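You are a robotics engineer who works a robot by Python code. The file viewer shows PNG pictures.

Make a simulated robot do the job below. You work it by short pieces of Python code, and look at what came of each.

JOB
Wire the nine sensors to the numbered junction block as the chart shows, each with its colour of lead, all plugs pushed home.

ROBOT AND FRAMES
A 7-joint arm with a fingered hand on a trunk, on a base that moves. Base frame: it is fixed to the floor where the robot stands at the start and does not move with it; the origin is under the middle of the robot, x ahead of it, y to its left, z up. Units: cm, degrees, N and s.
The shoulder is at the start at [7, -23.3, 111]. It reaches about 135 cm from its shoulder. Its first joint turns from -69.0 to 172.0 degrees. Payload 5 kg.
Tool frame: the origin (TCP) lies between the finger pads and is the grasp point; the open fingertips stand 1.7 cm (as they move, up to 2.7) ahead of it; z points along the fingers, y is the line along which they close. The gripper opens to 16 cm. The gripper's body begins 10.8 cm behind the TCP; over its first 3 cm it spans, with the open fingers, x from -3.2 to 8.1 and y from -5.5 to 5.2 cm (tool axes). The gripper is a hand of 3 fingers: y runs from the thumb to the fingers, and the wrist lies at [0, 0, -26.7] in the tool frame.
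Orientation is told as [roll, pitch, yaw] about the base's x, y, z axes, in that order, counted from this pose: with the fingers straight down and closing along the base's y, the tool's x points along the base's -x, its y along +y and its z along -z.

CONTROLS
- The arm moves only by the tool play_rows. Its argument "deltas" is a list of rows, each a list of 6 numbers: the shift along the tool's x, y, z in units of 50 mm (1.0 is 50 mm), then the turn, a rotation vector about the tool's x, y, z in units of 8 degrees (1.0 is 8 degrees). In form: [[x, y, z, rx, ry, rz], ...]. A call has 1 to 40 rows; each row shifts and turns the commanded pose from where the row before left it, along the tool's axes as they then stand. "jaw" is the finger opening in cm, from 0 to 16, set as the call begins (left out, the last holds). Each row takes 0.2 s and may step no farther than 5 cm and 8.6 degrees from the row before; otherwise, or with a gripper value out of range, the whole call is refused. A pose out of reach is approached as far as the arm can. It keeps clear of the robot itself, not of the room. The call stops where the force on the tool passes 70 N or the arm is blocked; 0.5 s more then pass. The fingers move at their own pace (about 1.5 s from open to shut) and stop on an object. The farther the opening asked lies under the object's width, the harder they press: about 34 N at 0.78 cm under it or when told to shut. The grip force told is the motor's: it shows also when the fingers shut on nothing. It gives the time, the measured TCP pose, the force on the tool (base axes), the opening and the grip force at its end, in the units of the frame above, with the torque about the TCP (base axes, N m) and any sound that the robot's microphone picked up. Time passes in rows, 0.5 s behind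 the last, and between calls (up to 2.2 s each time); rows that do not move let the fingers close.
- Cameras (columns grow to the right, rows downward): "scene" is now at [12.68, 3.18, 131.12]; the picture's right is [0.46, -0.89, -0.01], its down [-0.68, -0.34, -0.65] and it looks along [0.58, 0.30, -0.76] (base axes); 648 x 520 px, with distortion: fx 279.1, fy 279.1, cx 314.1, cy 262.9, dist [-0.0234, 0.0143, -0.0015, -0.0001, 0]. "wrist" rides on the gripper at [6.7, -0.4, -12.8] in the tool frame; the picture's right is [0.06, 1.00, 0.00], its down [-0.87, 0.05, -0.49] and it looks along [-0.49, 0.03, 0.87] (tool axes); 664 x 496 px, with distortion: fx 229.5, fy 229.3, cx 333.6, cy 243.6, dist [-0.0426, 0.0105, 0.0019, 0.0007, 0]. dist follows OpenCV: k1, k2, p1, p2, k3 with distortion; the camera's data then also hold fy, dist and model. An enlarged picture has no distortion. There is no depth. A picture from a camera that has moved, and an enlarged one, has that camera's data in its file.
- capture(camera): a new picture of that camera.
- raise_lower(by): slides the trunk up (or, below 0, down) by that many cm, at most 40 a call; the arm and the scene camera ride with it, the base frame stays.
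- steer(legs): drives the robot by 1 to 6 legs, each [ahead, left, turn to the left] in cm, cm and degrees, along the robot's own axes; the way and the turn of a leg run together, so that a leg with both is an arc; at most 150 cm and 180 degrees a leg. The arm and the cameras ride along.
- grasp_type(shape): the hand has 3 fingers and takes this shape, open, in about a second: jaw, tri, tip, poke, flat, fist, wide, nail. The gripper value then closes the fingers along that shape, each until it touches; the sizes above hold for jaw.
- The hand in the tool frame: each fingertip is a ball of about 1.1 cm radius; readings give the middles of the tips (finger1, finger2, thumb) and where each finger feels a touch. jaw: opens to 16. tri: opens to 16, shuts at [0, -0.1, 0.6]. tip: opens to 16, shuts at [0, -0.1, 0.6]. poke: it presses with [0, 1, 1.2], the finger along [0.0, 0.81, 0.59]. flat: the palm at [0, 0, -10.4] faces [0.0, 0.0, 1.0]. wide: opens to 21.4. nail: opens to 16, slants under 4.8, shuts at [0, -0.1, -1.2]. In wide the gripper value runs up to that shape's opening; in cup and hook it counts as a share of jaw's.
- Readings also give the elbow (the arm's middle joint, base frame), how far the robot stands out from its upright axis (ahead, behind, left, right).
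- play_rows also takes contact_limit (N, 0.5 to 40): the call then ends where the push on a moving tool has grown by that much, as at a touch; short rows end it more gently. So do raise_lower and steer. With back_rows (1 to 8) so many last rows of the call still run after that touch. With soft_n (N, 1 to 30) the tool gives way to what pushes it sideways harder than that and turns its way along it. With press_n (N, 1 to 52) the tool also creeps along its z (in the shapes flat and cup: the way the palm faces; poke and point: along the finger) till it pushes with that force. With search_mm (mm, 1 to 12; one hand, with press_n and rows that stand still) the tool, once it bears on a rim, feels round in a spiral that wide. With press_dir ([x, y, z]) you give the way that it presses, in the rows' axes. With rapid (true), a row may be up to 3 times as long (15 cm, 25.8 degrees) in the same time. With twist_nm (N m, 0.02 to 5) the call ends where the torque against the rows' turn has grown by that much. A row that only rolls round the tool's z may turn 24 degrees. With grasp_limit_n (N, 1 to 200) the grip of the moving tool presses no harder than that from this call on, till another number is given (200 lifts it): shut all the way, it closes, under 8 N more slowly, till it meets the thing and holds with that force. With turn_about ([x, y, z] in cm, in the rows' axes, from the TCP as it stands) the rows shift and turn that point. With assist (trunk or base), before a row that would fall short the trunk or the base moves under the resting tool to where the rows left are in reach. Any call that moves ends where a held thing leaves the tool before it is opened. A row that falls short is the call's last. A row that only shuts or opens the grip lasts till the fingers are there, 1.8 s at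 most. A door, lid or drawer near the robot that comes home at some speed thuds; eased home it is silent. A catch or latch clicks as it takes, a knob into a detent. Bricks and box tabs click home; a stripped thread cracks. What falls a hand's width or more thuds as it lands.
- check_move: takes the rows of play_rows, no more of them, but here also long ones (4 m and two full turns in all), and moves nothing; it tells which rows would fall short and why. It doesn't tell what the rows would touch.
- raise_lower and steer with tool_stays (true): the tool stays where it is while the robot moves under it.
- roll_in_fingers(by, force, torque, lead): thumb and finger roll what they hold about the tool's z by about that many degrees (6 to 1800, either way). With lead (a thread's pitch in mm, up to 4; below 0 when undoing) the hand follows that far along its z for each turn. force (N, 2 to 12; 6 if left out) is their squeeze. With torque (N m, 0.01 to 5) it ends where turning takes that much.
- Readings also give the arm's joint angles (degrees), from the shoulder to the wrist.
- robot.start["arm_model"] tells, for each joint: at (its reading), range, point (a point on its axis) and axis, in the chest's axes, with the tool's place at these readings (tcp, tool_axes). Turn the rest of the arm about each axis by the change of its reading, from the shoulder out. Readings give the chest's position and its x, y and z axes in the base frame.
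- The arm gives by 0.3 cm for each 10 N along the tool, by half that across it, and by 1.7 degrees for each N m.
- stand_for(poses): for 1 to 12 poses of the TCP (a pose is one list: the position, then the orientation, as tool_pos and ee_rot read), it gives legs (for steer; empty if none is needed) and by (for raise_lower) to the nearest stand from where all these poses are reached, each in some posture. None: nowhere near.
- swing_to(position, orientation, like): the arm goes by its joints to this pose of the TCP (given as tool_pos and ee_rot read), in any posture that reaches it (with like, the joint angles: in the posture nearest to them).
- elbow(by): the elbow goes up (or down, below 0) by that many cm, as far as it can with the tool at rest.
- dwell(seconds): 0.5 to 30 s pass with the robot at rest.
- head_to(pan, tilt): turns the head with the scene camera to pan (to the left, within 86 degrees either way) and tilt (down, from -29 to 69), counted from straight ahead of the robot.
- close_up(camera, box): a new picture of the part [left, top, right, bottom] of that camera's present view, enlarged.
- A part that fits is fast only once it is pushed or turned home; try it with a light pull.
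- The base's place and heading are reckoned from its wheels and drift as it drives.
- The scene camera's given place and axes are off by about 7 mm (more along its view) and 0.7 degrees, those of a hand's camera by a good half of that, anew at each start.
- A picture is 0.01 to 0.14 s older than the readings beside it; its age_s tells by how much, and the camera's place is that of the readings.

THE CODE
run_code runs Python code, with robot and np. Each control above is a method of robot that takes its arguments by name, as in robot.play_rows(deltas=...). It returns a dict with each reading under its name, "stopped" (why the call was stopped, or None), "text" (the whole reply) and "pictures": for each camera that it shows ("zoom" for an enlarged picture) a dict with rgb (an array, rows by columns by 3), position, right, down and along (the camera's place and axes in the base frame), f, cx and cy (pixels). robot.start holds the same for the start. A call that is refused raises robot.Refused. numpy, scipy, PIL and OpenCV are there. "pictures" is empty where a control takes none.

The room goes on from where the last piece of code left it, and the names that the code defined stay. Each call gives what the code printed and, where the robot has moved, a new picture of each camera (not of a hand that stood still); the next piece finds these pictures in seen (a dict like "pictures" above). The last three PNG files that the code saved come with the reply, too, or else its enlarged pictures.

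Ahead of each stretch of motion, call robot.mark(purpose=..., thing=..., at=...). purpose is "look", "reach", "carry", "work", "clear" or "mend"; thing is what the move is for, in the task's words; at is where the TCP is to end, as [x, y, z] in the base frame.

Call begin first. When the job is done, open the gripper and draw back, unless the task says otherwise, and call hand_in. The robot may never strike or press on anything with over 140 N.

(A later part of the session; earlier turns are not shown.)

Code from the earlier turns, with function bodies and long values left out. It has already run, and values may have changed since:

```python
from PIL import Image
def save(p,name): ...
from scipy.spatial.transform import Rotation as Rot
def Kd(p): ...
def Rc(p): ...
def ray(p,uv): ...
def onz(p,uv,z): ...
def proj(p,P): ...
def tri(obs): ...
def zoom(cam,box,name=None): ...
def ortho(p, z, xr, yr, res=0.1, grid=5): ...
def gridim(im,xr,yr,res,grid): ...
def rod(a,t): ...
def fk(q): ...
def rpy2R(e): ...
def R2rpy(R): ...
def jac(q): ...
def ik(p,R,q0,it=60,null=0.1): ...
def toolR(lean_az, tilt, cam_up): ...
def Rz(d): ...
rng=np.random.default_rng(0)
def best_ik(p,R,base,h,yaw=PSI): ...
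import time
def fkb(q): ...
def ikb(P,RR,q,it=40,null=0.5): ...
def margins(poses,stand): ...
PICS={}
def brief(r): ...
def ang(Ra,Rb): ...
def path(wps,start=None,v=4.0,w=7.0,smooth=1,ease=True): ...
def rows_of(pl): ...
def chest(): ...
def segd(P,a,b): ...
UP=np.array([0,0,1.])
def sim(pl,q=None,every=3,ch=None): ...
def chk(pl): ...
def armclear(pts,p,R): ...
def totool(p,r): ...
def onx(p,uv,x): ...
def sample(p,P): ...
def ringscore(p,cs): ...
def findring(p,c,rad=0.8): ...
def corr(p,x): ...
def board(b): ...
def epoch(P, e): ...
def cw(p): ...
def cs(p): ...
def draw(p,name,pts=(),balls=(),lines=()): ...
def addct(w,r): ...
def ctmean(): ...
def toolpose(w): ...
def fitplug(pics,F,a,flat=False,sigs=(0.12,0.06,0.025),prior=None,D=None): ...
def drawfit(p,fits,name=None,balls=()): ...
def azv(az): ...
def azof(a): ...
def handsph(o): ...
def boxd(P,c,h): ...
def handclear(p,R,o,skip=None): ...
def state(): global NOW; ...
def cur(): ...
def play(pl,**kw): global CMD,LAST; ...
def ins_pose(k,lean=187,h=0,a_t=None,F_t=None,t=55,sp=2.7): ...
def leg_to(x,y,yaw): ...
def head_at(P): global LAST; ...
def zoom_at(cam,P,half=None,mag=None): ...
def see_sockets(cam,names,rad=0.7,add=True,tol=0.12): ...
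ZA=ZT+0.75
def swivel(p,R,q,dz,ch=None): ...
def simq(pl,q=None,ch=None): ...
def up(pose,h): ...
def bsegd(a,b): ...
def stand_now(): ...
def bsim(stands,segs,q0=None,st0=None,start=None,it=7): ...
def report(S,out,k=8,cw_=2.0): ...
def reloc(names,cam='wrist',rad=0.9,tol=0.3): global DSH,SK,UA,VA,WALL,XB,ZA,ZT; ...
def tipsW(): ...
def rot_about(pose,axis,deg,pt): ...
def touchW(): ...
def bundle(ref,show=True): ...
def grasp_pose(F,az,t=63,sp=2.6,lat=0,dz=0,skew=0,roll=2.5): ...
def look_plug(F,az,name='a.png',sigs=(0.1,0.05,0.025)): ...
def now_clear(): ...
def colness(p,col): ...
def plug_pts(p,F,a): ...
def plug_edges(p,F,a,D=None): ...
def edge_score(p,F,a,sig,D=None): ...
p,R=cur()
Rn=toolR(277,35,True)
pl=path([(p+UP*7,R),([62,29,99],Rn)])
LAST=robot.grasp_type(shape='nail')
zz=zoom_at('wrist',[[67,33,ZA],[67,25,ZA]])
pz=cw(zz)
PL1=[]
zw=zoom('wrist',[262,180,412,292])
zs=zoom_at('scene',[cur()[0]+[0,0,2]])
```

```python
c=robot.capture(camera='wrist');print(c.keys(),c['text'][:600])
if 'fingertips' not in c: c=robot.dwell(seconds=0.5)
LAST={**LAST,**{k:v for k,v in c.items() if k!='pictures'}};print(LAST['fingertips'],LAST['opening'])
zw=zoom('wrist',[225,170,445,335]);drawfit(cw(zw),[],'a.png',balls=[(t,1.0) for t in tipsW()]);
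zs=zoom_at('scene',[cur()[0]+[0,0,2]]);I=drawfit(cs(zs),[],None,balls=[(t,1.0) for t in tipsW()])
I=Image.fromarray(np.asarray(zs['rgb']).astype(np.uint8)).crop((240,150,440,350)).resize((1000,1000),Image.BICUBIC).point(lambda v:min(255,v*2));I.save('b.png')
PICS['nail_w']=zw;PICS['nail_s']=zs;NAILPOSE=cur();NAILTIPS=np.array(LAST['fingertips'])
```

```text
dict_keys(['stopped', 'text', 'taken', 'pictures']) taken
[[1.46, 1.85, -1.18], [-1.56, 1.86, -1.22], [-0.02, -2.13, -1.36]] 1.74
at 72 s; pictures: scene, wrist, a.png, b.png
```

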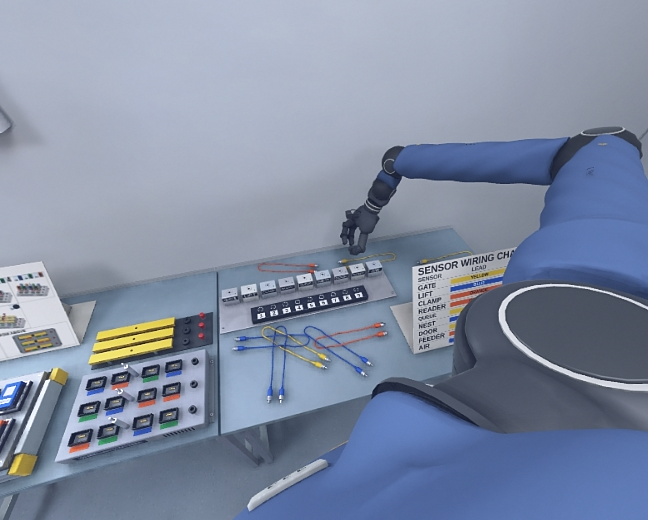

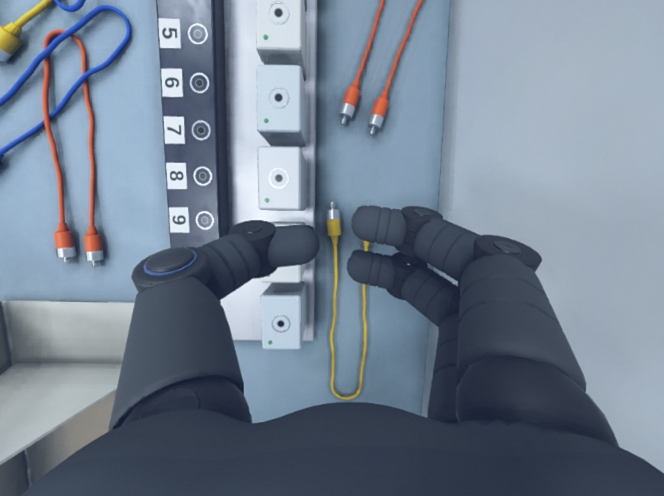

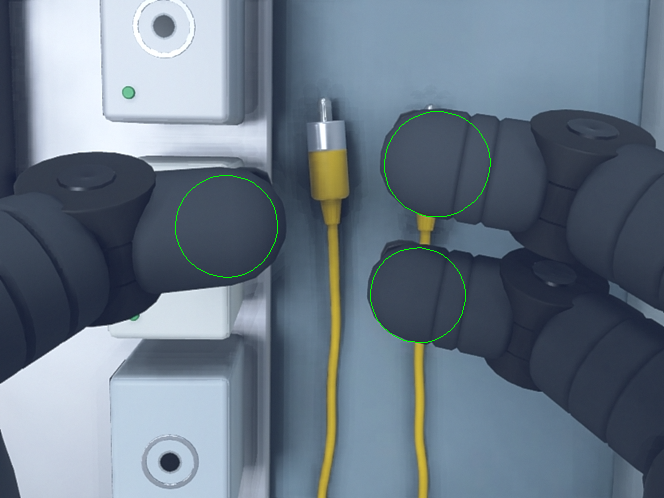

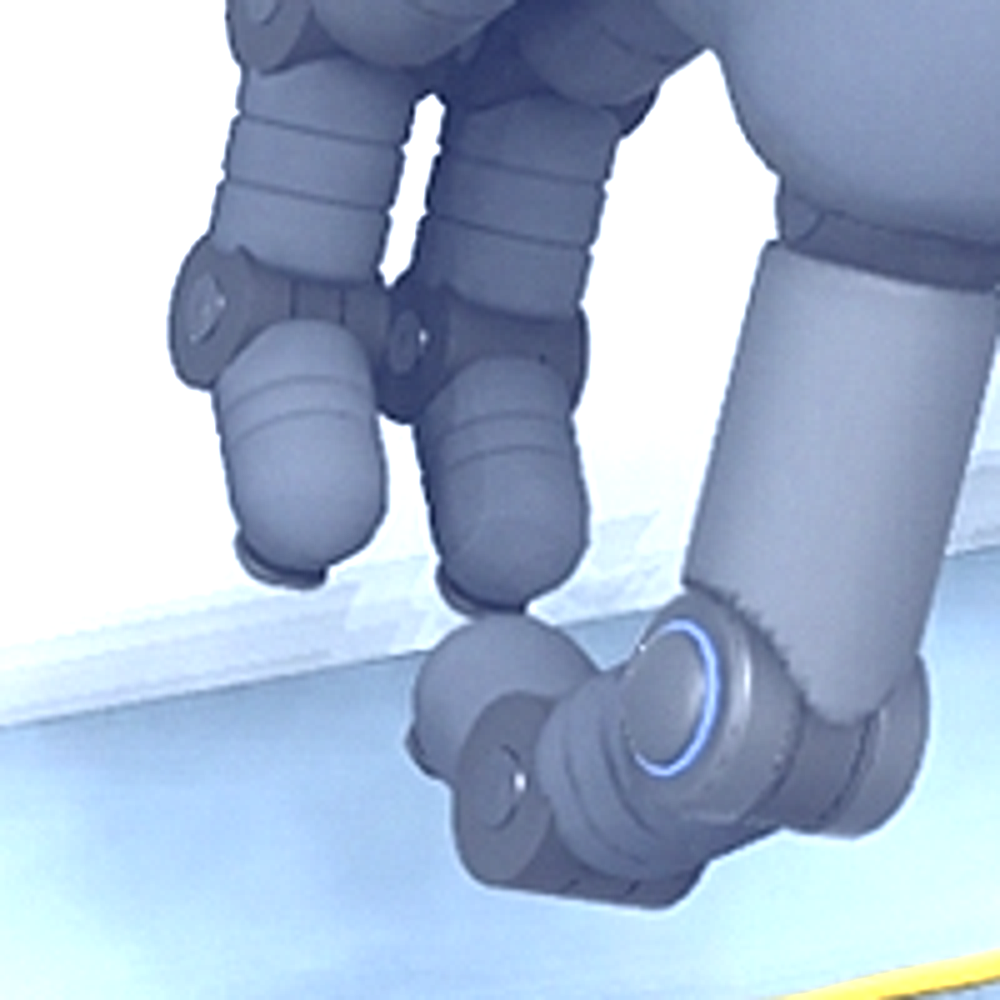

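```python
def intool(pic,pose):
    P,R=pose;q=dict(pic);q['position']=R.T@(np.array(pic['position'])-P)
    for k in ('right','down','along'): q[k]=R.T@np.array(pic[k])
    return q
wt=intool(cw(PICS['nail_w']),NAILPOSE);st=intool(cs(PICS['nail_s']),NAILPOSE)
c5=lambda u,v:(240+u/5-0.4,150+v/5-0.4)
print('f1 dist',tri([(wt,(591,128)),(st,c5(205,312))]),'f2 dist',tri([(wt,(553,273)),(st,c5(408,340))]),'th dist',tri([(wt,(87,176)),(st,c5(503,780))]))
wf=intool(cw(robot.capture(camera='wrist')['pictures']['wrist']),NAILPOSE)
print('th knuckle',tri([(wf,(168,263)),(st,c5(662,695))]),'f1 knuckle',onx(wf,(508,249),2.85))
print(proj(st,NAILTIPS),(proj(st,NAILTIPS)-[240,150]+0.4)*5)
for uv in ((238,545),(262,580),(322,583),(440,578),(470,610),(526,608)):
    o,v=ray(st,c5(*uv));print(uv,[ (o+v*(y-o[1])/v[1]).round(2) for y in (0.8,1.2,1.8)])
z6=zoom('wrist',[283,205,393,288]);I=Image.fromarray(np.asarray(z6['rgb']).astype(np.uint8)).point(lambda v:min(255,v*2)).resize((1328,996),Image.BICUBIC);I.save('a.png')
w6=intool(cw(z6),NAILPOSE)
```

```text
f1 dist (array([ 2.57,  4.31, -1.82]), [0.044, 0.044]) f2 dist (array([-0.42,  4.3 , -1.92]), [0.028, 0.028]) th dist (array([ 1.25, -4.52, -2.09]), [0.051, 0.051])
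th knuckle (array([ 1.49, -6.75, -5.64]), [0.094, 0.094]) f1 knuckle [ 2.85  6.24 -5.8 ]
[[301.16 246.83]
 [341.88 252.93]
 [340.41 290.33]] [[307.79 486.15]
 [511.41 516.64]
 [504.05 703.63]]
(238, 545) [array([ 2.67,  0.8 , -0.89]), array([ 2.4 ,  1.2 , -0.58]), array([ 1.98,  1.8 , -0.11])]
(262, 580) [array([ 2.08,  0.8 , -0.39]), array([ 1.8 ,  1.2 , -0.08]), array([1.38, 1.8 , 0.4 ])]
(322, 583) [array([ 1.25,  0.8 , -0.5 ]), array([ 0.97,  1.2 , -0.18]), array([0.54, 1.8 , 0.29])]
(440, 578) [array([-0.31,  0.8 , -0.88]), array([-0.6 ,  1.2 , -0.57]), array([-1.04,  1.8 , -0.1 ])]
(470, 610) [array([-0.98,  0.8 , -0.44]), array([-1.27,  1.2 , -0.13]), array([-1.72,  1.8 ,  0.35])]
(526, 608) [array([-1.73,  0.8 , -0.62]), array([-2.03,  1.2 , -0.3 ]), array([-2.48,  1.8 ,  0.17])]
at 72 s; pictures: a.png
```

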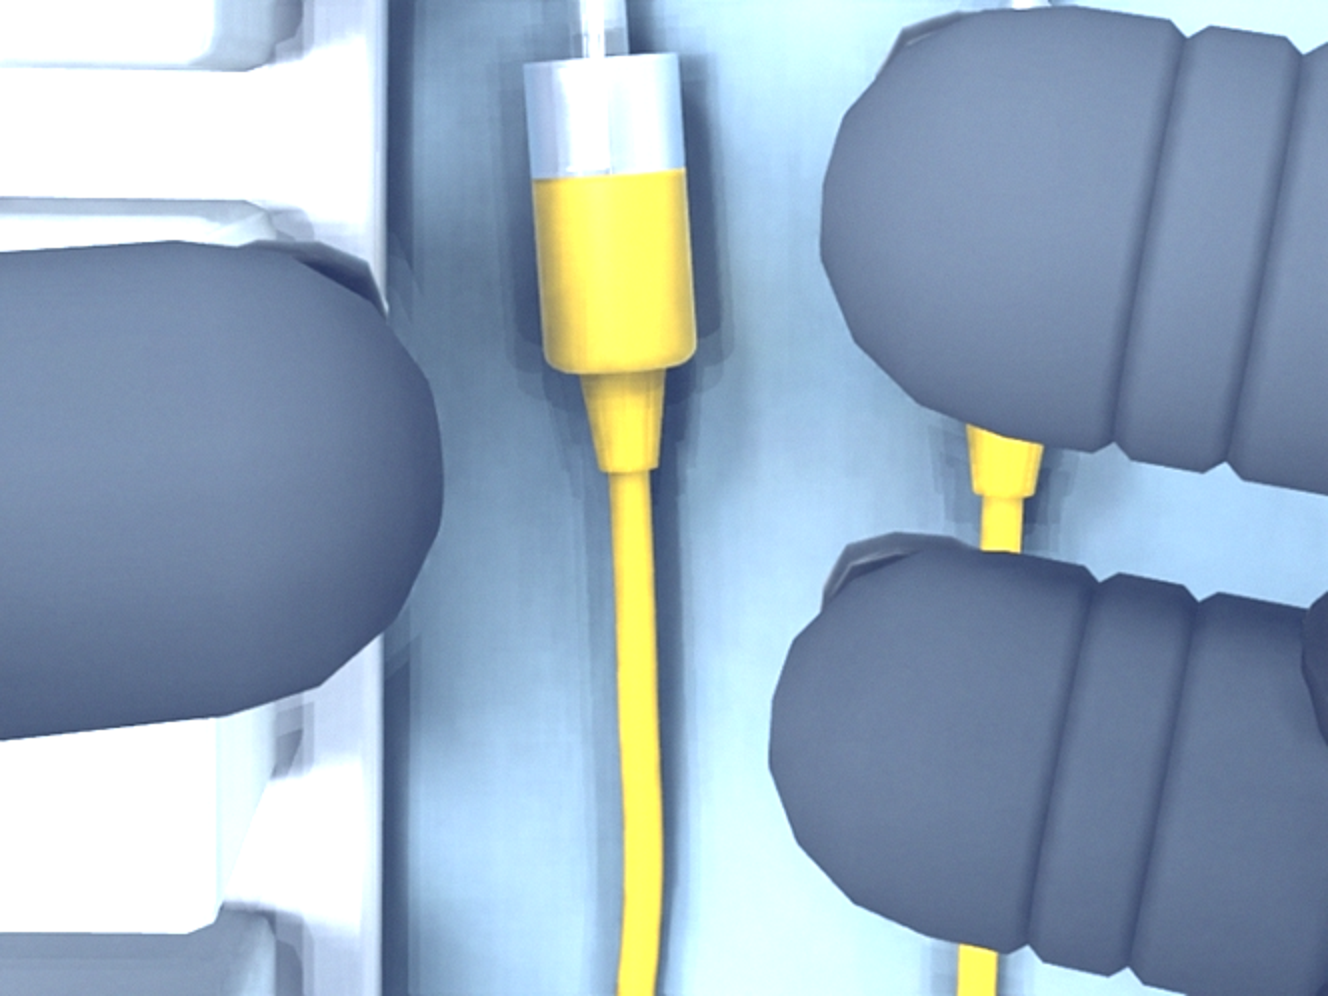

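```python
import shutil,importlib
print(shutil.which('gcc'),shutil.which('cc'),[m for m in ('numba','mujoco','matplotlib') if importlib.util.find_spec(m)])
def sim2d(mu,mut,F,traj,T,sf0=3.9,st0=-1.3,rf=1.0,rt=1.05,vc=1.5,nail=None,rec=20,dt=2.5e-4,rr=0.05):
    """planar stand-up; X runs toward the tail. traj(t)->(dx,height of the finger balls,gamma deg,closing on)"""
    mu,mut,F=np.broadcast_arrays(*[np.atleast_1d(np.array(v,float)) for v in (mu,mut,F)]);n=len(mu)
    m=0.012/100;I=m*1.2;k=80.;c=0.05;gr=0.012*9.81
    X=np.full(n,1.4);Z=np.full(n,0.75);th=np.zeros(n);vx=np.zeros(n);vz=np.zeros(n);w=np.zeros(n)
    dx,h0,g0,_=traj(0);g0=np.radians(g0)+np.zeros(n);a=(sf0-st0)/2/np.cos(g0);uf=a.copy();ut=a.copy();a0=a.copy();cx0=(sf0+st0)/2+np.zeros(n)
    Ft={};prev={};out=[]
    for i in range(int(T/dt)):
        t=i*dt;dx,h,g_,on=traj(t);g_=np.radians(g_);ex,ez=np.cos(g_),-np.sin(g_)
        cx=cx0+dx;cz=h+a0*np.sin(g0)
        ca,sa=np.cos(th),np.sin(th);fx=np.zeros(n);fz=np.full(n,-gr-0.02);tq=-0.02*2.6*ca-0.03*th
        def apply(key,s_,o_,nx,nz,pen,bvx,bvz,mu_,q=1.0,cnt=1):
            nonlocal fx,fz,tq
            rx=(s_-1.4)*ca-o_*sa;rz=(s_-1.4)*sa+o_*ca;ux=vx-w*rz-bvx;uz=vz+w*rx-bvz
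            N=np.where(pen>0,np.maximum(k*pen-c*0.5*(ux*nx+uz*nz)*q,0),0)
            vt=-ux*nz+uz*nx;f=np.clip(Ft.get(key,0)-k*vt*dt,-mu_*N,mu_*N);Ft[key]=f;f=np.clip(f-c*0.3*vt,-mu_*N,mu_*N)
            gx=cnt*(N*q*nx-f*nz);gz=cnt*(N*q*nz+f*nx);fx=fx+gx;fz=fz+gz;tq=tq+rx*gz-rz*gx;return gx,gz
        for key,s_,o_,r_ in (('t0',0,-0.75,0),('t1',3,-0.75,0),('t2',-0.73,0,0.22)):
            z_=Z+(s_-1.4)*sa+o_*ca-r_;apply(key,s_-r_*sa,o_-r_*ca,0.,1.,-z_,0,0,mut)
        load=[]
        for key,u,sg,r_,lat in (('f',uf,1,rf,1.5),('th',ut,-1,rt,0.)):
            bx=cx+sg*u*ex;bz=cz+sg*u*ez;px,pz=prev.get(key,(bx,bz));bvx=(bx-px)/dt;bvz=(bz-pz)/dt;prev[key]=(bx,bz)
            s_=(bx-X)*ca+(bz-Z)*sa+1.4;o_=-(bx-X)*sa+(bz-Z)*ca;rad=np.hypot(o_,lat)+1e-9
            sc=np.clip(s_,rr,3-rr);rc=np.minimum(rad,0.75-rr);ds=sc-s_;dr=rc-rad;d=np.hypot(ds,dr)+1e-9;ns=ds/d;no=dr/d*o_/rad;q=np.hypot(ns,no)+1e-9
            gx,gz=apply(key,sc-ns*rr,rc*o_/rad-no*rr,(ns*ca-no*sa)/q,(ns*sa+no*ca)/q,r_+rr-d,bvx,bvz,mu,q,2 if lat else 1)
            if not lat:
                sc=np.clip(s_,-0.73,0);ds=sc-s_;d=np.hypot(ds,o_)+1e-9;ns=ds/d;no=-o_/d
                hx,hz=apply('pin',sc-ns*0.22,-no*0.22,ns*ca-no*sa,ns*sa+no*ca,r_+0.22-d,bvx,bvz,mu);gx=gx+hx;gz=gz+hz
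            load.append(-sg*(gx*ex+gz*ez))
            if key=='f': fs,fo=s_,o_
        uf=np.maximum(uf-on*vc*np.clip(1-load[0]/F,-1,1)*dt,0.2);ut=np.maximum(ut-on*vc*np.clip(1-load[1]/F,-1,1)*dt,0.5)
        vx+=(fx-0.002*vx)/m*dt;vz+=(fz-0.002*vz)/m*dt;w+=(tq-0.003*w)/I*dt;X=X+vx*dt;Z=Z+vz*dt;th=th+w*dt
        if (i+1)%int(T/dt/rec)==0: out.append(np.stack([np.degrees(th),fs,fo,s_,o_,Z-2.13*sa-0.22,load[0]],1))
    return np.array(out)
MU=np.repeat([0.3,0.5,0.7,1.0,1.4],5);GA=np.tile([8,14,20,28,38],5).astype(float)
hf=np.interp(GA,[0,15,35],[1.25,1.17,1.03])
t0=time.time()
o=sim2d(MU,np.minimum(MU,0.7),4.0,lambda t:(0,hf+np.clip(t-1.2,0,3)*1.0,GA,1),4.5,st0=-2.0,rec=9)
print(time.time()-t0)
for i in range(len(MU)): print(MU[i],GA[i],'theta',o[:,i,0].round(0),'end f(s,o) th(s,o) pinz load',o[-1,i,1:])
```

```text
None None ['mujoco']
22.486603021621704
0.3 8.0 theta [ 1.  1. -0. -0. -0. -0. -0. -0. -0.] end f(s,o) th(s,o) pinz load [ 1.2   3.84  0.51  3.94  0.53 -0.  ]
0.3 14.0 theta [-0.  0. -0. -0. -0. -0. -0. -0. -0.] end f(s,o) th(s,o) pinz load [ 1.56  4.11  0.88  4.28  0.53 -0.  ]
0.3 20.0 theta [-0. -0. -0. -0. -0. -0. -0. -0. -0.] end f(s,o) th(s,o) pinz load [ 1.69  4.39  1.04  4.63  0.53 -0.  ]
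0.3 28.0 theta [-0. -0. -0. -0. -0. -0. -0. -0. -0.] end f(s,o) th(s,o) pinz load [ 1.38  4.8   0.77  5.13  0.53 -0.  ]
0.3 38.0 theta [-0. -0. -0. -0. -0. -0. -0. -0. -0.] end f(s,o) th(s,o) pinz load [ 1.14  5.46  0.59  5.89  0.53 -0.  ]
0.5 8.0 theta [1. 2. 2. 2. 2. 2. 2. 2. 2.] end f(s,o) th(s,o) pinz load [ 3.45  0.52 -0.84  1.26  3.44  4.01]
0.5 14.0 theta [ 0.  0. -0. -0. -0. -0. -0. -0. -0.] end f(s,o) th(s,o) pinz load [ 1.61  4.11  0.93  4.28  0.53 -0.  ]
0.5 20.0 theta [ 0. -0. -0. -0. -0. -0. -0. -0. -0.] end f(s,o) th(s,o) pinz load [ 1.69  4.39  1.04  4.63  0.53 -0.  ]
0.5 28.0 theta [ 0. -0. -0. -0. -0. -0. -0. -0. -0.] end f(s,o) th(s,o) pinz load [ 1.38  4.8   0.77  5.13  0.53 -0.  ]
0.5 38.0 theta [ 0. -0. -0. -0. -0. -0. -0. -0. -0.] end f(s,o) th(s,o) pinz load [ 1.14  5.46  0.59  5.89  0.53 -0.  ]
0.7 8.0 theta [1. 1. 2. 2. 2. 2. 2. 2. 2.] end f(s,o) th(s,o) pinz load [ 3.45  0.51 -0.86  1.26  3.44  4.01]
0.7 14.0 theta [ 0.  0. -0. -0. -0. -0. -0. -0. -0.] end f(s,o) th(s,o) pinz load [ 1.63  4.11  0.95  4.28  0.53 -0.  ]
0.7 20.0 theta [ 0. -0. -0. -0. -0. -0. -0. -0. -0.] end f(s,o) th(s,o) pinz load [ 1.69  4.39  1.04  4.63  0.53 -0.  ]
0.7 28.0 theta [ 0. -0. -0. -0. -0. -0. -0. -0. -0.] end f(s,o) th(s,o) pinz load [ 1.38  4.8   0.77  5.13  0.53 -0.  ]
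0.7 38.0 theta [ 0. -0. -0. -0. -0. -0. -0. -0. -0.] end f(s,o) th(s,o) pinz load [ 1.14  5.46  0.59  5.89  0.53 -0.  ]
1.0 8.0 theta [1. 1. 2. 2. 2. 2. 2. 2. 2.] end f(s,o) th(s,o) pinz load [ 3.44  0.51 -0.87  1.25  3.45  4.01]
1.0 14.0 theta [ 0.  1. -0. -0. -0. -0. -0. -0. -0.] end f(s,o) th(s,o) pinz load [ 1.82  4.11  1.14  4.28  0.53 -0.  ]
1.0 20.0 theta [ 0. -0. -0. -0. -0. -0. -0. -0. -0.] end f(s,o) th(s,o) pinz load [ 1.7   4.39  1.04  4.63  0.53 -0.  ]
1.0 28.0 theta [-0. -0. -0. -0. -0. -0. -0. -0. -0.] end f(s,o) th(s,o) pinz load [ 1.39  4.8   0.77  5.13  0.53 -0.  ]
1.0 38.0 theta [ 0. -0. -0. -0. -0. -0. -0. -0. -0.] end f(s,o) th(s,o) pinz load [ 1.14  5.46  0.59  5.89  0.53 -0.  ]
1.4 8.0 theta [1. 1. 2. 2. 2. 2. 2. 2. 2.] end f(s,o) th(s,o) pinz load [ 3.44  0.51 -0.88  1.25  3.46  4.01]
1.4 14.0 theta [ 0.  1. -0. -0. -0. -0. -0. -0. -0.] end f(s,o) th(s,o) pinz load [ 1.81  4.11  1.13  4.28  0.53 -0.  ]
1.4 20.0 theta [ 0. -0. -0. -0. -0. -0. -0. -0. -0.] end f(s,o) th(s,o) pinz load [ 1.7   4.39  1.04  4.63  0.53 -0.  ]
1.4 28.0 theta [-0. -0. -0. -0. -0. -0. -0. -0. -0.] end f(s,o) th(s,o) pinz load [ 1.39  4.8   0.77  5.13  0.53 -0.  ]
1.4 38.0 theta [ 0. -0. -0. -0. -0. -0. -0. -0. -0.] end f(s,o) th(s,o) pinz load [ 1.14  5.46  0.59  5.89  0.53 -0.  ]
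at 72 s; pictures: none, as the robot has not moved
```

```python
import os
try:
    import mujoco;print(mujoco.__version__,os.cpu_count())
except Exception as e: print('no',repr(e))
```

```text
3.10.0 2
at 72 s; pictures: none, as the robot has not moved
```

```python
def build(mu=1.0,mut=0.6,slant=(36,23),imp=10,cone='elliptic',tau=0.004,d0=0.95,noslip=0,mun=None,ncab=8,EI=2e-4,condim=4,mass=0.012):
    mun=mu if mun is None else mun
    def finger(n,x,sg,sl,r,nw):
        sl=np.radians(sl);d=np.array([0,-sg*np.sin(sl),np.cos(sl)]);e=np.array([0,sg*np.cos(sl),np.sin(sl)]);j=-d*0.025;c=d*0.0045+e*0.0075
        return f'''<body name="{n}" pos="{x/100} 0 0" gravcomp="1"><joint name="{n}" type="slide" axis="0 {sg} 0" damping="60" armature="0.05"/><joint name="{n}z" type="slide" axis="0 0 1" stiffness="6000" damping="30" armature="0.05"/><inertial pos="0 0 0" mass="0.03" diaginertia="1e-5 1e-5 1e-5"/>
<geom name="{n}" type="capsule" fromto="0 0 0 0 {j[1]} {j[2]}" size="{r/100}" friction="{mu} 0.002 0.0001" priority="1" condim="{condim}" contype="2" conaffinity="5"/>
<geom name="{n}n" type="box" pos="0 {c[1]} {c[2]}" xyaxes="1 0 0 0 {d[1]} {d[2]}" size="{nw/100} 0.006 0.0008" friction="{mun} 0.002 0.0001" priority="1" contype="2" conaffinity="5"/></body>'''
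    cab=''.join(f'<body pos="{-0.026 if i==0 else -0.02} 0 0"><joint type="ball" stiffness="{EI/0.02}" damping="2e-4" armature="1e-6"/><geom type="capsule" fromto="0 0 0 -0.02 0 0" size="0.002" mass="0.0006" friction="{mut}" contype="4" conaffinity="3"/>' for i in range(ncab))+'</body>'*ncab
    xml=f'''<mujoco><option timestep="0.001" cone="{cone}" impratio="{imp}" noslip_iterations="{noslip}" integrator="implicitfast"/><default><geom solref="{tau} 1" solimp="{d0} 0.99 0.001"/></default><worldbody>
<geom name="table" type="plane" size="1 1 1" friction="{mut}" contype="1" conaffinity="6"/>
<body name="plug" pos="-0.014 0 0.0075"><freejoint/><geom name="body" type="cylinder" fromto="0.014 0 0 -0.016 0 0" size="0.0075" mass="{mass}" friction="{mut}" contype="4" conaffinity="3"/>
<geom name="pin" type="capsule" fromto="0.014 0 0 0.0213 0 0" size="0.0022" mass="0.0003" friction="{mut}" contype="4" conaffinity="3"/><geom name="rel" type="capsule" fromto="-0.016 0 0 -0.023 0 0" size="0.003" mass="0.0003" friction="{mut}" contype="4" conaffinity="3"/>{cab}</body>
<body name="m" mocap="true" pos="0 0 0.1"/>
<body name="hand" pos="0 0 0.1" gravcomp="1"><freejoint/><inertial pos="0 0 0" mass="1" diaginertia="0.01 0.01 0.01"/>{finger('f1',1.5,1,slant[0],1.0,0.55)}{finger('f2',-1.5,1,slant[0],1.0,0.55)}{finger('th',0,-1,slant[1],1.05,0.7)}</body>
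</worldbody><equality><weld body1="hand" body2="m" solref="0.012 1" solimp="0.8 0.8 0.001"/></equality><contact><pair geom1="f1" geom2="th"/><pair geom1="f2" geom2="th"/></contact></mujoco>'''
    return mujoco.MjModel.from_xml_string(xml)
class Off:
    """offline model; plug starts with its collar face at the origin, pin along +x; hand pose = the plane of the fingertip balls"""
    def __init__(S,p,R,opening,**kw):
        S.m=build(**kw);S.d=mujoco.MjData(S.m);S.p=np.array(p,float);S.R=R;m,d=S.m,S.d
        S.j=[m.joint(n).qposadr[0] for n in ('f1','f2','th')];S.v=[m.joint(n).dofadr[0] for n in ('f1','f2','th')];a=m.jnt_qposadr[m.body('hand').jntadr[0]]
        q=Rot.from_matrix(R).as_quat(scalar_first=True);d.qpos[a:a+3]=S.p/100;d.qpos[a+3:a+7]=q;d.mocap_pos[0]=S.p/100;d.mocap_quat[0]=q
        S.u=np.full(3,1.1+opening/2);d.qpos[S.j]=S.u/100
    def run(S,p=None,R=None,T=0.5,jaw=None,F=5,vc=2.0):
        m,d=S.m,S.d;p=S.p if p is None else np.array(p,float);R=S.R if R is None else R;n=int(T/0.004);rv=Rot.from_matrix(S.R.T@R).as_rotvec()
        Qs=(Rot.from_matrix(S.R)*Rot.from_rotvec(np.outer(np.arange(1,n+1)/n,rv))).as_quat(scalar_first=True);lim=np.array([F/2,F/2,F])*np.array([1.5,1.5,1.2])
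        for i in range(n):
            d.mocap_pos[0]=(S.p+(p-S.p)*(i+1)/n)/100;d.mocap_quat[0]=Qs[i];q=d.qpos[S.j]*100
            if jaw is not None: S.u+=np.clip(1.1+jaw/2-S.u,-vc*0.004,vc*0.004)
            S.u=np.maximum(S.u,q-lim/40);d.qfrc_applied[S.v]=(S.u-q)*40
            mujoco.mj_step(m,d,4)
        S.p,S.R=p,R;return S
    def plug(S):
        b=S.d.body('plug');a=b.xmat.reshape(3,3)[:,0].copy();return b.xpos*100+a*1.4,a
    def tips(S): return np.array([S.d.body(n).xpos*100 for n in ('f1','f2','th')])
    def info(S):
        F,a=S.plug();T=S.tips();s_=-(T-F)@a;rad=np.linalg.norm(np.cross(T-F,a),axis=1)
        return 'zc %.2f pitch %.0f t %.0f s %s rad %s'%((F-a*1.5)[2],np.degrees(np.arcsin(-a[2])),np.degrees(np.arcsin(np.clip(a@S.R[:,2],-1,1))),s_.round(1),rad.round(2))
def s1pose(t,phi,sp,h,roll=2.5):
    R=rod([1.,0,0],np.radians(roll))@toolR(180,t,True)@Rz(-phi);return np.array([-sp,0,h])-R@np.array([-0.75,0,0]),R
t0=time.time()
for kw in (dict(imp=1,cone='pyramidal'),dict(imp=1),dict(imp=10),dict(imp=1,noslip=3)):
    for mu in (0.3,0.45,0.7,1.0):
        p,R=s1pose(63,25.5,2.6,1.27);S=Off(p,R,1.3,mu=mu,mut=min(mu,0.6),**kw).run(T=0.2).run(T=1.2,jaw=-2,F=6);a=S.info()
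        S.run(p+[0,0,2],T=0.4,jaw=-2,F=6);b=S.info()[:8];S.run(T=1.0,jaw=-2,F=6);print(kw,mu,a,'|',b,'|',S.info())
print(time.time()-t0)
```

```text
{'imp': 1, 'cone': 'pyramidal'} 0.3 zc 0.75 pitch -0 t 63 s [1.7 2.6 2.5] rad [2.79 1.75 1.8 ] | zc 0.75  | zc 0.75 pitch -0 t 63 s [1.8 3.  2.6] rad [4.59 1.97 3.22]
{'imp': 1, 'cone': 'pyramidal'} 0.45 zc 0.75 pitch -0 t 63 s [1.8 2.6 2.6] rad [2.79 1.75 1.8 ] | zc 0.75  | zc 0.75 pitch -0 t 63 s [1.8 3.  2.6] rad [4.59 1.97 3.22]
{'imp': 1, 'cone': 'pyramidal'} 0.7 zc 0.75 pitch -0 t 63 s [1.7 2.6 2.6] rad [2.79 1.75 1.8 ] | zc 0.75  | zc 0.75 pitch -0 t 63 s [1.8 3.  2.6] rad [4.56 1.97 3.18]
{'imp': 1, 'cone': 'pyramidal'} 1.0 zc 0.75 pitch -0 t 63 s [1.7 2.6 2.6] rad [2.79 1.74 1.79] | zc 0.75  | zc 0.75 pitch -0 t 63 s [1.8 3.  2.7] rad [4.56 1.98 3.16]
{'imp': 1} 0.3 zc 0.74 pitch -0 t 63 s [1.8 2.6 2.6] rad [2.79 1.74 1.79] | zc 0.75  | zc 0.75 pitch -0 t 63 s [1.8 3.  2.6] rad [4.58 1.97 3.21]
{'imp': 1} 0.45 zc 0.74 pitch -0 t 63 s [1.8 2.6 2.6] rad [2.79 1.74 1.79] | zc 0.75  | zc 0.75 pitch -0 t 63 s [1.8 3.  2.6] rad [4.59 1.97 3.22]
{'imp': 1} 0.7 zc 0.74 pitch -0 t 63 s [1.8 2.6 2.6] rad [2.79 1.74 1.79] | zc 2.06  | zc 0.75 pitch -0 t 63 s [1.9 3.1 2.8] rad [4.48 2.06 3.01]
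{'imp': 1} 1.0 zc 0.74 pitch -0 t 63 s [1.8 2.6 2.6] rad [2.79 1.74 1.79] | zc 2.29  | zc 0.75 pitch -0 t 63 s [1.9 3.1 2.7] rad [4.43 2.36 2.87]
{'imp': 10} 0.3 zc 0.74 pitch -0 t 63 s [1.7 2.6 2.6] rad [2.76 1.74 1.79] | zc 0.75  | zc 0.75 pitch -0 t 63 s [1.8 3.  2.6] rad [4.57 1.99 3.19]
{'imp': 10} 0.45 zc 0.87 pitch 0 t 63 s [1.8 2.6 2.6] rad [2.59 1.74 1.79] | zc 2.74  | zc 2.80 pitch 0 t 63 s [1.8 2.6 2.6] rad [2.64 1.74 1.79]
{'imp': 10} 0.7 zc 0.86 pitch 0 t 63 s [1.8 2.6 2.6] rad [2.59 1.74 1.79] | zc 2.73  | zc 2.81 pitch -0 t 63 s [1.8 2.6 2.6] rad [2.64 1.74 1.79]
{'imp': 10} 1.0 zc 0.86 pitch 1 t 64 s [1.8 2.6 2.6] rad [2.6  1.74 1.79] | zc 2.73  | zc 2.81 pitch -0 t 63 s [1.7 2.6 2.6] rad [2.64 1.74 1.79]
{'imp': 1, 'noslip': 3} 0.3 zc 0.73 pitch 0 t 63 s [1.7 2.6 2.6] rad [2.74 1.74 1.8 ] | zc 0.75  | zc 0.75 pitch -0 t 63 s [1.8 3.  2.7] rad [4.56 1.97 3.21]
{'imp': 1, 'noslip': 3} 0.45 zc 0.87 pitch 0 t 63 s [1.7 2.6 2.6] rad [2.54 1.74 1.79] | zc 2.76  | zc 2.88 pitch 0 t 63 s [1.7 2.6 2.6] rad [2.53 1.74 1.79]
{'imp': 1, 'noslip': 3} 0.7 zc 0.87 pitch 0 t 63 s [1.7 2.6 2.6] rad [2.54 1.74 1.79] | zc 2.76  | zc 2.88 pitch 0 t 63 s [1.7 2.6 2.6] rad [2.53 1.74 1.79]
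{'imp': 1, 'noslip': 3} 1.0 zc 0.87 pitch 0 t 63 s [1.7 2.6 2.6] rad [2.54 1.74 1.79] | zc 2.76  | zc 2.88 pitch 0 t 63 s [1.7 2.6 2.6] rad [2.53 1.74 1.79]
17.47849202156067
at 72 s; pictures: none, as the robot has not moved
```

```python
_MC={}
def build(mu=1.0,mut=0.6,slant=(36,23),imp=10,cone='elliptic',tau=0.004,d0=0.95,noslip=0,mun=None,ncab=4,EI=2e-4,condim=3,mass=0.012,nd=1.05,ne=0.8,dt=0.002):
    key=(mu,mut,slant,imp,cone,tau,d0,noslip,mun,ncab,EI,condim,mass,nd,ne,dt)
    if key in _MC: return _MC[key]
    mun=mu if mun is None else mun
    def finger(n,x,sg,sl,r,nw):
        sl=np.radians(sl);d=np.array([0,-sg*np.sin(sl),np.cos(sl)]);e=np.array([0,sg*np.cos(sl),np.sin(sl)]);j=-d*0.025;c=d*(nd/100-0.006)+e*ne/100
        return f'''<body name="{n}" pos="{x/100} 0 0" gravcomp="1"><joint name="{n}" type="slide" axis="0 {sg} 0" damping="60" armature="0.05"/><joint name="{n}z" type="slide" axis="0 0 1" stiffness="6000" damping="30" armature="0.05"/><inertial pos="0 0 0" mass="0.03" diaginertia="1e-5 1e-5 1e-5"/>
<geom name="{n}" type="capsule" fromto="0 0 0 0 {j[1]} {j[2]}" size="{r/100}" friction="{mu} 0.002 0.0001" priority="1" condim="{condim}" contype="2" conaffinity="5"/>
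<geom name="{n}j" type="sphere" pos="0 {j[1]} {j[2]}" size="0.012" friction="{mu}" priority="1" contype="2" conaffinity="5"/>
<geom name="{n}n" type="box" pos="0 {c[1]} {c[2]}" xyaxes="1 0 0 0 {d[1]} {d[2]}" size="{nw/100} 0.006 0.0008" friction="{mun} 0.002 0.0001" priority="1" contype="2" conaffinity="5"/></body>'''
    L=0.03
    cab=''.join(f'<body pos="{-0.026 if i==0 else -L} 0 0"><joint type="ball" stiffness="{EI/L}" damping="2e-4" armature="2e-6"/><geom type="capsule" fromto="0 0 0 {-L} 0 0" size="0.002" mass="0.0009" friction="{mut}" contype="4" conaffinity="3"/>' for i in range(ncab))+'</body>'*ncab
    xml=f'''<mujoco><option timestep="{dt}" cone="{cone}" impratio="{imp}" noslip_iterations="{noslip}" integrator="implicitfast" tolerance="1e-6"/><default><geom solref="{tau} 1" solimp="{d0} 0.99 0.001"/></default><worldbody>
<geom name="table" type="plane" size="1 1 1" friction="{mut}" contype="1" conaffinity="6"/>
<body name="plug" pos="-0.014 0 0.0075"><freejoint/><geom name="body" type="cylinder" fromto="0.014 0 0 -0.016 0 0" size="0.0075" mass="{mass}" friction="{mut}" contype="4" conaffinity="3"/>
<geom name="pin" type="capsule" fromto="0.014 0 0 0.0213 0 0" size="0.0022" mass="0.0003" friction="{mut}" contype="4" conaffinity="3"/><geom name="rel" type="capsule" fromto="-0.016 0 0 -0.023 0 0" size="0.003" mass="0.0003" friction="{mut}" contype="4" conaffinity="3"/>{cab}</body>
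<body name="m" mocap="true" pos="0 0 0.1"/>
<body name="hand" pos="0 0 0.1" gravcomp="1"><freejoint/><inertial pos="0 0 0" mass="1" diaginertia="0.01 0.01 0.01"/>{finger('f1',1.5,1,slant[0],1.0,0.55)}{finger('f2',-1.5,1,slant[0],1.0,0.55)}{finger('th',0,-1,slant[1],1.05,0.7)}</body>
</worldbody><equality><weld body1="hand" body2="m" solref="0.012 1" solimp="0.8 0.8 0.001"/></equality><contact><pair geom1="f1" geom2="th"/><pair geom1="f2" geom2="th"/></contact></mujoco>'''
    _MC[key]=mujoco.MjModel.from_xml_string(xml);return _MC[key]
def _run(S,p=None,R=None,T=0.5,jaw=None,F=5,vc=2.0,fstop=None):
    m,d=S.m,S.d;p=S.p if p is None else np.array(p,float);R=S.R if R is None else R;h=0.01;n=max(1,int(round(T/h)));rv=Rot.from_matrix(S.R.T@R).as_rotvec()
    Qs=(Rot.from_matrix(S.R)*Rot.from_rotvec(np.outer(np.arange(1,n+1)/n,rv))).as_quat(scalar_first=True);lim=np.array([F/2,F/2,F])*np.array([1.5,1.5,1.2])/30;ns=int(round(h/m.opt.timestep))
    for i in range(n):
        d.mocap_pos[0]=(S.p+(p-S.p)*(i+1)/n)/100;d.mocap_quat[0]=Qs[i];q=d.qpos[S.j]*100
        if jaw is not None: S.u=S.u+np.minimum(np.maximum(1.1+jaw/2-S.u,-vc*h),vc*h)
        S.u=np.maximum(S.u,q-lim);d.qfrc_applied[S.v]=(S.u-q)*30
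        mujoco.mj_step(m,d,ns)
        if fstop and i>8 and d.efc_force[2]<-fstop: S.p=d.mocap_pos[0]*100;S.R=Rot.from_quat(Qs[i],scalar_first=True).as_matrix();return S
    S.p,S.R=p,R;return S
Off.run=_run
NAILK=dict(slant=(75,73));TIPK=dict(slant=(36,23))
PHYS=dict(low=dict(mu=0.3,mut=0.3,imp=10),creep=dict(mu=1.0,mut=0.6,imp=1,cone='pyramidal'),high=dict(mu=1.0,mut=0.6,imp=10))
def handR(psi,t,gam): return Rz(psi)@toolR(180,t,True)@rod([1.,0,0],np.radians(gam))
def trial(psi,t,gam,sx,ly,op,shape,phys,F=5,press=3,verbose=False):
    R=handR(psi,t,gam);S=Off([sx,ly,5.0],R,op,**shape,**PHYS[phys])
    S.run([sx,ly,0.5],T=0.9,fstop=press);a=S.info()
    S.run(T=0.3+op/4,jaw=-2,F=F);b=S.info();S.run(S.p+[0,0,4.5],T=0.8,jaw=-2,F=F);S.run(T=0.5,jaw=-2,F=F)
    if verbose: print('  down',a,'\n  shut',b,'\n  up  ',S.info())
    F_,a_=S.plug();T=S.tips();return ((F_-a_*1.5)[2]>2.6,np.degrees(np.arcsin(np.clip(a_@S.R[:,2],-1,1))),-(T.mean(0)-F_)@a_)
t0=time.time()
for ph in PHYS:
    print(ph,'nail z down',trial(0,0,0,-1.5,0,2.2,NAILK,ph,verbose=True))
    print(ph,'pin press',trial(90,0,8,-1.25,0,3.0,NAILK,ph,verbose=True))
print(time.time()-t0, handR(90,0,8).round(2))
```

```text
down zc 0.75 pitch -0 t -0 s [-0.   3.   1.5] rad [2.23 2.23 2.23] 
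  shut zc 0.75 pitch 0 t 0 s [-0.   3.   1.5] rad [1.73 1.74 1.79] 
  up   zc 5.06 pitch 1 t 1 s [-0.   3.   1.5] rad [1.73 1.74 1.79]
low nail z down (np.True_, np.float64(0.7147070104416667), np.float64(1.4991733912510952))
  down zc 0.77 pitch -1 t -9 s [-1.4 -1.4  3.8] rad [1.62 1.62 1.53] 
  shut zc 0.72 pitch -1 t -9 s [1.2 1.2 3.7] rad [1.77 1.77 1.51] 
  up   zc 0.75 pitch -0 t -8 s [1.9 1.9 3.1] rad [5.63 5.63 5.59]
low pin press (np.False_, np.float64(-8.008134145935205), np.float64(2.3316011719772156))
  down zc 0.75 pitch -0 t -0 s [0.  3.  1.5] rad [2.23 2.23 2.23] 
  shut zc 0.75 pitch -0 t -0 s [-0.   3.   1.5] rad [1.73 1.74 1.79] 
  up   zc 4.57 pitch -5 t -5 s [-0.1  2.9  1.4] rad [1.75 1.89 1.8 ]
creep nail z down (np.True_, np.float64(-4.9603669806596), np.float64(1.428016113448853))
  down zc 0.82 pitch -3 t -11 s [-1.4 -1.4  3.7] rad [1.57 1.57 1.55] 
  shut zc 0.74 pitch -0 t -8 s [0.4 0.4 3.7] rad [1.75 1.75 1.51] 
  up   zc 0.75 pitch -0 t -8 s [1.4 1.4 2.5] rad [5.63 5.63 5.58]
creep pin press (np.False_, np.float64(-8.001994502768623), np.float64(1.7571630952701234))
  down zc 0.75 pitch -0 t -0 s [-0.   3.   1.5] rad [2.23 2.23 2.23] 
  shut zc 0.75 pitch -0 t -0 s [-0.   3.   1.5] rad [2.21 2.21 2.21] 
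  up   zc 0.75 pitch -0 t -0 s [-0.   3.   1.5] rad [4.75 4.75 4.85]
high nail z down (np.False_, np.float64(-0.008134345082514103), np.float64(1.4993494828632834))
  down zc 0.77 pitch -1 t -9 s [-1.4 -1.4  3.8] rad [1.62 1.62 1.53] 
  shut zc 0.73 pitch -1 t -9 s [-0.2 -0.2  3.7] rad [1.69 1.69 1.52] 
  up   zc 0.75 pitch -0 t -8 s [1.7 1.7 3. ] rad [5.63 5.63 5.6 ]
high pin press (np.False_, np.float64(-8.008134212291022), np.float64(2.137520994416337))
1.481593370437622 [[ 0.    0.99 -0.14]
 [ 1.   -0.    0.  ]
 [ 0.   -0.14 -0.99]]
at 72 s; pictures: none, as the robot has not moved
```

```python
def trial(psi,t,gam,sx,ly,op,shape,phys,F=5,press=3,verbose=False,ret=False):
    R=handR(psi,t,gam);S=Off([sx,ly,4.6],R,op,**shape,**PHYS[phys])
    S.run([sx,ly,0.5],T=1.0,fstop=press);S.run(S.p+[0,0,0.03],T=0.05);a=S.info() if verbose else 0
    S.run(T=0.3+op/4,jaw=-2,F=F);b=S.info() if verbose else 0;S.run(S.p+[0,0,4.5],T=0.7,jaw=-2,F=F);S.run(T=0.4,jaw=-2,F=F)
    if verbose: print('  down',a,'\n  shut',b,'\n  up  ',S.info())
    F_,a_=S.plug();T=S.tips();o=(bool((F_-a_*1.5)[2]>2.6),round(float(np.degrees(np.arcsin(np.clip(a_@S.R[:,2],-1,1))))),round(float(-(T.mean(0)-F_)@a_),1))
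    return (o,S) if ret else o
U=rng.uniform
FAM=dict(C1=lambda:(-90,0,U(-5,25)*-1,U(-1.8,-0.6),0,U(2.6,4.0),NAILK),
 C1b=lambda:(-90,0,U(-5,25),U(-1.8,-0.6),0,U(2.6,4.0),NAILK),
 C3=lambda:(U(-30,30),U(15,55),U(-20,20),U(-3,-1),U(-0.4,0.4),U(1.5,2.5),NAILK),
 C2=lambda:(U(-50,50),U(0,30),U(-12,12),U(-2,-0.2),U(-0.8,0.8),U(1.0,2.5),NAILK if U()<0.5 else TIPK))
print(handR(-90,0,8).round(2))
RES=[];t0=time.time()
while time.time()-t0<110:
    for k,f in FAM.items():
        a=f();RES.append((k,a,trial(*a,'low')))
for k in FAM:
    rs=[r for r in RES if r[0]==k];print(k,len(rs),'held',sum(r[2][0] for r in rs),'upright',sum(r[2][0] and r[2][1]>55 for r in rs))
    for r in sorted([r for r in rs if r[2][0]],key=lambda r:-r[2][1])[:12]: print('   ',np.round(r[1][:6],1),r[1][6]['slant'][0],r[2])
```

```text
[[-0.   -0.99  0.14]
 [-1.    0.   -0.  ]
 [ 0.   -0.14 -0.99]]
C1 116 held 32 upright 5
    [-90.    0.   -6.9  -1.6   0.    3.9] 75 (True, 87, 0.8)
    [-90.    0.   -0.3  -1.2   0.    2.8] 75 (True, 86, 0.5)
    [-90.    0.   -9.9  -1.4   0.    3.8] 75 (True, 69, 1.4)
    [-90.    0.    3.3  -1.1   0.    2.6] 75 (True, 62, -0.2)
    [-90.    0.    4.5  -1.1   0.    2.9] 75 (True, 61, -0.1)
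    [-90.    0.   -8.8  -1.5   0.    3.6] 75 (True, 37, 2.2)
    [-90.    0.  -12.   -1.    0.    2.9] 75 (True, 34, 2.3)
    [-90.    0.  -12.7  -1.    0.    3.2] 75 (True, 33, 2.3)
    [-90.    0.  -11.6  -1.3   0.    3.7] 75 (True, 32, 2.3)
    [-90.    0.  -14.8  -0.9   0.    2.8] 75 (True, 29, 2.3)
    [-90.    0.    2.4  -1.7   0.    3.4] 75 (True, 27, 2.3)
    [-90.    0.  -14.7  -1.3   0.    3.9] 75 (True, 26, 2.3)
C1b 116 held 49 upright 9
    [-90.    0.   -3.1  -0.9   0.    2.7] 75 (True, 87, 0.6)
    [-90.    0.    6.4  -1.7   0.    3.2] 75 (True, 86, 1.1)
    [-90.    0.   12.3  -1.3   0.    3. ] 75 (True, 86, 0.7)
    [-90.    0.   12.   -1.4   0.    3.2] 75 (True, 86, 0.7)
    [-90.    0.    5.3  -1.1   0.    2.6] 75 (True, 86, 0.8)
    [-90.    0.   12.   -1.4   0.    3.3] 75 (True, 86, 0.7)
    [-90.    0.    3.8  -1.5   0.    3.1] 75 (True, 61, -0.1)
    [-90.    0.    4.8  -1.2   0.    2.6] 75 (True, 61, -0.1)
    [-90.    0.    3.2  -1.2   0.    3.1] 75 (True, 61, -0.1)
    [-90.    0.    7.3  -1.5   0.    2.9] 75 (True, 53, 1.7)
    [-90.    0.    5.7  -1.5   0.    3. ] 75 (True, 36, 2.3)
    [-90.    0.   12.1  -1.7   0.    3.1] 75 (True, 35, 2.3)
C3 116 held 47 upright 0
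    [  6.3  49.8 -16.1  -2.9   0.3   1.9] 75 (True, 44, 2.9)
    [ -7.9  24.5 -16.5  -2.9  -0.2   1.6] 75 (True, 36, 4.6)
    [  3.8  49.3 -16.9  -2.2  -0.3   1.9] 75 (True, 35, 2.2)
    [-28.   36.1 -10.1  -1.7  -0.2   1.9] 75 (True, 35, 2.3)
    [ 19.4  40.8 -11.5  -2.7  -0.3   2.4] 75 (True, 29, 2.4)
    [-12.4  33.3 -18.2  -1.4   0.3   2.3] 75 (True, 28, 1.4)
    [-12.6  23.8 -18.   -1.4   0.4   1.6] 75 (True, 27, 1.6)
    [  9.   28.5 -13.5  -2.1  -0.3   2.1] 75 (True, 27, 2.2)
    [  5.7  36.6 -19.6  -1.4  -0.1   1.6] 75 (True, 26, 1.3)
    [25.6 31.7 -4.6 -1.8  0.1  2.2] 75 (True, 24, 1.5)
    [26.2 30.9 -5.  -2.  -0.2  1.7] 75 (True, 24, 1.8)
    [-25.8  27.8  -4.8  -1.2   0.1   1.9] 75 (True, 24, 1.2)
C2 116 held 37 upright 0
    [-14.4  22.1   2.2  -1.6   0.2   1. ] 75 (True, 33, 2.4)
    [-32.8  19.3   7.4  -1.5  -0.    2.5] 75 (True, 31, 2.3)
    [ 0.6 24.5 -6.8 -1.9  0.1  1.3] 75 (True, 25, 2.1)
    [32.8 25.7 -9.4 -1.5  0.5  1.4] 75 (True, 24, 1.2)
    [39.4 26.2 -5.3 -1.3  0.   2.5] 75 (True, 24, 1.1)
    [-8.6 18.4  4.7 -0.9  0.4  1.8] 75 (True, 21, 1.0)
    [42.4 20.4  2.5 -1.2 -0.1  1.5] 75 (True, 20, 0.9)
    [  7.6  28.  -10.9  -0.2  -0.1   2.3] 75 (True, 20, 0.1)
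    [24.9 19.3  5.4 -1.9 -0.2  1.8] 75 (True, 19, 2.0)
    [21.4 22.7 -6.1 -0.7  0.   1.1] 75 (True, 18, 0.6)
    [19.1 27.4  7.7 -1.7  0.4  1.1] 75 (True, 17, 1.4)
    [16.7 21.8  1.5 -1.9  0.5  1.6] 75 (True, 17, 1.8)
at 72 s; pictures: none, as the robot has not moved
```

```python
PHYS.update(mid=dict(mu=0.55,mut=0.5,imp=10),creep2=dict(mu=1.0,mut=0.6,imp=1))
def c1(phys,gam=8,xt=1.35,sf=3.9,hf=1.12,fol=0.3,keep=0.5,rise=0.0,F=4,ly=0,yaw=0,geo={},verbose=False,Tc=1.2,ret=False,dg=0):
    R=handR(-90+yaw,0,gam);g_=np.radians(gam);D=(xt+fol+sf)/np.cos(g_);op=D-2.2
    p1=np.array([(xt+fol-sf)/2,ly,hf+D/2*np.sin(g_)]);p0=p1+[-fol,0,0.55]
    S=Off(p0+[0,0,1.2],R,op,**NAILK,**PHYS[phys],**geo).run(p0,T=0.3).run(p1,T=0.35).run(T=0.05);log=[S.info()];pitch=np.degrees(np.arcsin(-S.plug()[1][2]))
    R2=handR(-90+yaw,0,gam+dg);c=(D-2.7)/2
    S.run(p1+[c*keep,0,c*keep*np.tan(g_)+rise],R2,T=Tc*0.7,jaw=-2,F=F,vc=c/(Tc*0.7)).run(T=Tc*0.5,jaw=-2,F=F);log.append(S.info())
    if ret: return S
    S.run(S.p+[0,0,2.5],T=0.4,jaw=-2,F=F).run(T=0.3,jaw=-2,F=F);log.append(S.info())
    if verbose: print('\n'.join(log))
    F_,a_=S.plug();T=S.tips();held=(F_+a_*0.73)[2]>1.0
    return round(pitch),(round(float(np.degrees(np.arcsin(np.clip(a_@S.R[:,2],-1,1))))) if held else -1),round(float(-(T.mean(0)-F_)@a_),1)
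geo=dict(nd=1.1,ne=0.72)
t0=time.time()
for ph in ('low','creep','mid','high'):
    for gam in (6,10):
        for keep,rise in ((0,0),(1,0),(1,0.8)):
            print(ph,gam,keep,rise,[c1(ph,gam=gam,xt=xt,keep=keep,rise=rise,geo=geo) for xt in (0.9,1.05,1.2,1.35,1.5,1.65)])
print(time.time()-t0)
```

```text
low 6 0 0 [(29, 85, 0.5), (30, 85, 0.5), (29, 85, 0.5), (27, 85, 0.5), (0, -1, 1.0), (0, -1, 1.2)]
low 6 1 0 [(29, 85, 0.6), (30, 85, 0.6), (29, 85, 0.6), (27, 85, 0.6), (0, -1, 0.9), (0, -1, 0.9)]
low 6 1 0.8 [(29, 86, 1.2), (30, 86, 1.2), (29, 77, 1.2), (27, 34, 2.2), (0, -1, -0.4), (0, -1, -0.4)]
low 10 0 0 [(13, 85, 0.7), (9, 77, 1.2), (0, -1, 1.5), (0, -1, 1.4), (0, -1, 1.4), (0, -1, 1.4)]
low 10 1 0 [(13, 32, 2.3), (9, 26, 2.3), (0, -1, -0.2), (0, -1, -0.3), (0, -1, -0.3), (0, -1, -0.3)]
low 10 1 0.8 [(13, -1, 0.2), (9, -1, 0.1), (0, -1, -0.0), (0, -1, -0.2), (0, -1, -0.3), (0, -1, -0.4)]
creep 6 0 0 [(30, 90, 0.5), (30, 90, 0.6), (29, 90, 0.6), (27, 90, 0.6), (0, -1, 1.1), (0, -1, 1.1)]
creep 6 1 0 [(30, 90, 0.6), (30, 90, 0.7), (29, 90, 0.7), (27, 90, 0.7), (0, -1, 1.1), (0, -1, 1.0)]
creep 6 1 0.8 [(30, 90, 1.2), (30, 90, 1.2), (29, 90, 1.2), (27, 90, 1.2), (0, -1, -0.3), (0, -1, -0.3)]
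creep 10 0 0 [(13, 89, 1.0), (9, 89, 1.1), (4, -1, 1.6), (0, -1, 1.5), (0, -1, 1.5), (0, -1, 1.4)]
creep 10 1 0 [(13, 90, 1.1), (9, 89, 1.2), (4, -1, 0.2), (0, -1, -0.2), (0, -1, -0.3), (0, -1, -0.4)]
creep 10 1 0.8 [(13, -1, 0.2), (9, -1, 0.1), (4, -1, -0.0), (0, -1, -0.2), (0, -1, -0.3), (0, -1, -0.4)]
mid 6 0 0 [(20, 80, 1.0), (25, 80, 0.9), (29, 81, 0.9), (26, 81, 0.9), (0, 3, 1.8), (0, 3, 1.8)]
mid 6 1 0 [(20, 80, 0.8), (25, 81, 0.8), (29, 80, 0.8), (26, 80, 0.8), (0, 3, 1.8), (0, 3, 1.7)]
mid 6 1 0.8 [(20, 36, 2.2), (25, 68, 1.3), (29, 52, 1.6), (26, 35, 2.2), (0, -1, 1.5), (0, -1, 0.9)]
mid 10 0 0 [(9, 34, 2.2), (7, 29, 2.3), (3, 23, 2.3), (0, 16, 2.2), (0, 16, 2.2), (0, 15, 2.1)]
mid 10 1 0 [(9, 27, 2.3), (7, 25, 2.3), (3, 19, 2.2), (0, 15, 2.1), (0, 14, 2.1), (0, -1, 0.1)]
mid 10 1 0.8 [(9, -1, 0.2), (7, -1, 0.1), (3, -1, -0.0), (0, -1, -0.2), (0, -1, -0.3), (0, -1, -0.4)]
high 6 0 0 [(21, 59, 1.5), (24, 59, 1.5), (29, 66, 1.3), (26, 68, 1.3), (0, 3, 1.8), (0, 3, 1.8)]
high 6 1 0 [(21, 71, 1.2), (24, 71, 1.2), (29, 63, 1.4), (26, 59, 1.5), (0, 3, 1.8), (0, 3, 1.8)]
high 6 1 0.8 [(21, 35, 2.2), (24, 38, 2.1), (29, 39, 2.1), (26, 35, 2.2), (0, 12, 2.1), (0, 17, 2.1)]
high 10 0 0 [(9, 15, 2.1), (7, 28, 2.3), (4, 21, 2.2), (0, 24, 2.3), (0, 15, 2.1), (0, 15, 2.1)]
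high 10 1 0 [(9, 26, 2.3), (7, 23, 2.3), (4, 19, 2.2), (0, 15, 2.1), (0, 15, 2.1), (0, 13, 2.1)]
high 10 1 0.8 [(9, -1, 0.2), (7, -1, 0.1), (4, -1, -0.0), (0, -1, -0.1), (0, -1, -0.3), (0, -1, -0.3)]
29.277020931243896
at 72 s; pictures: none, as the robot has not moved
```

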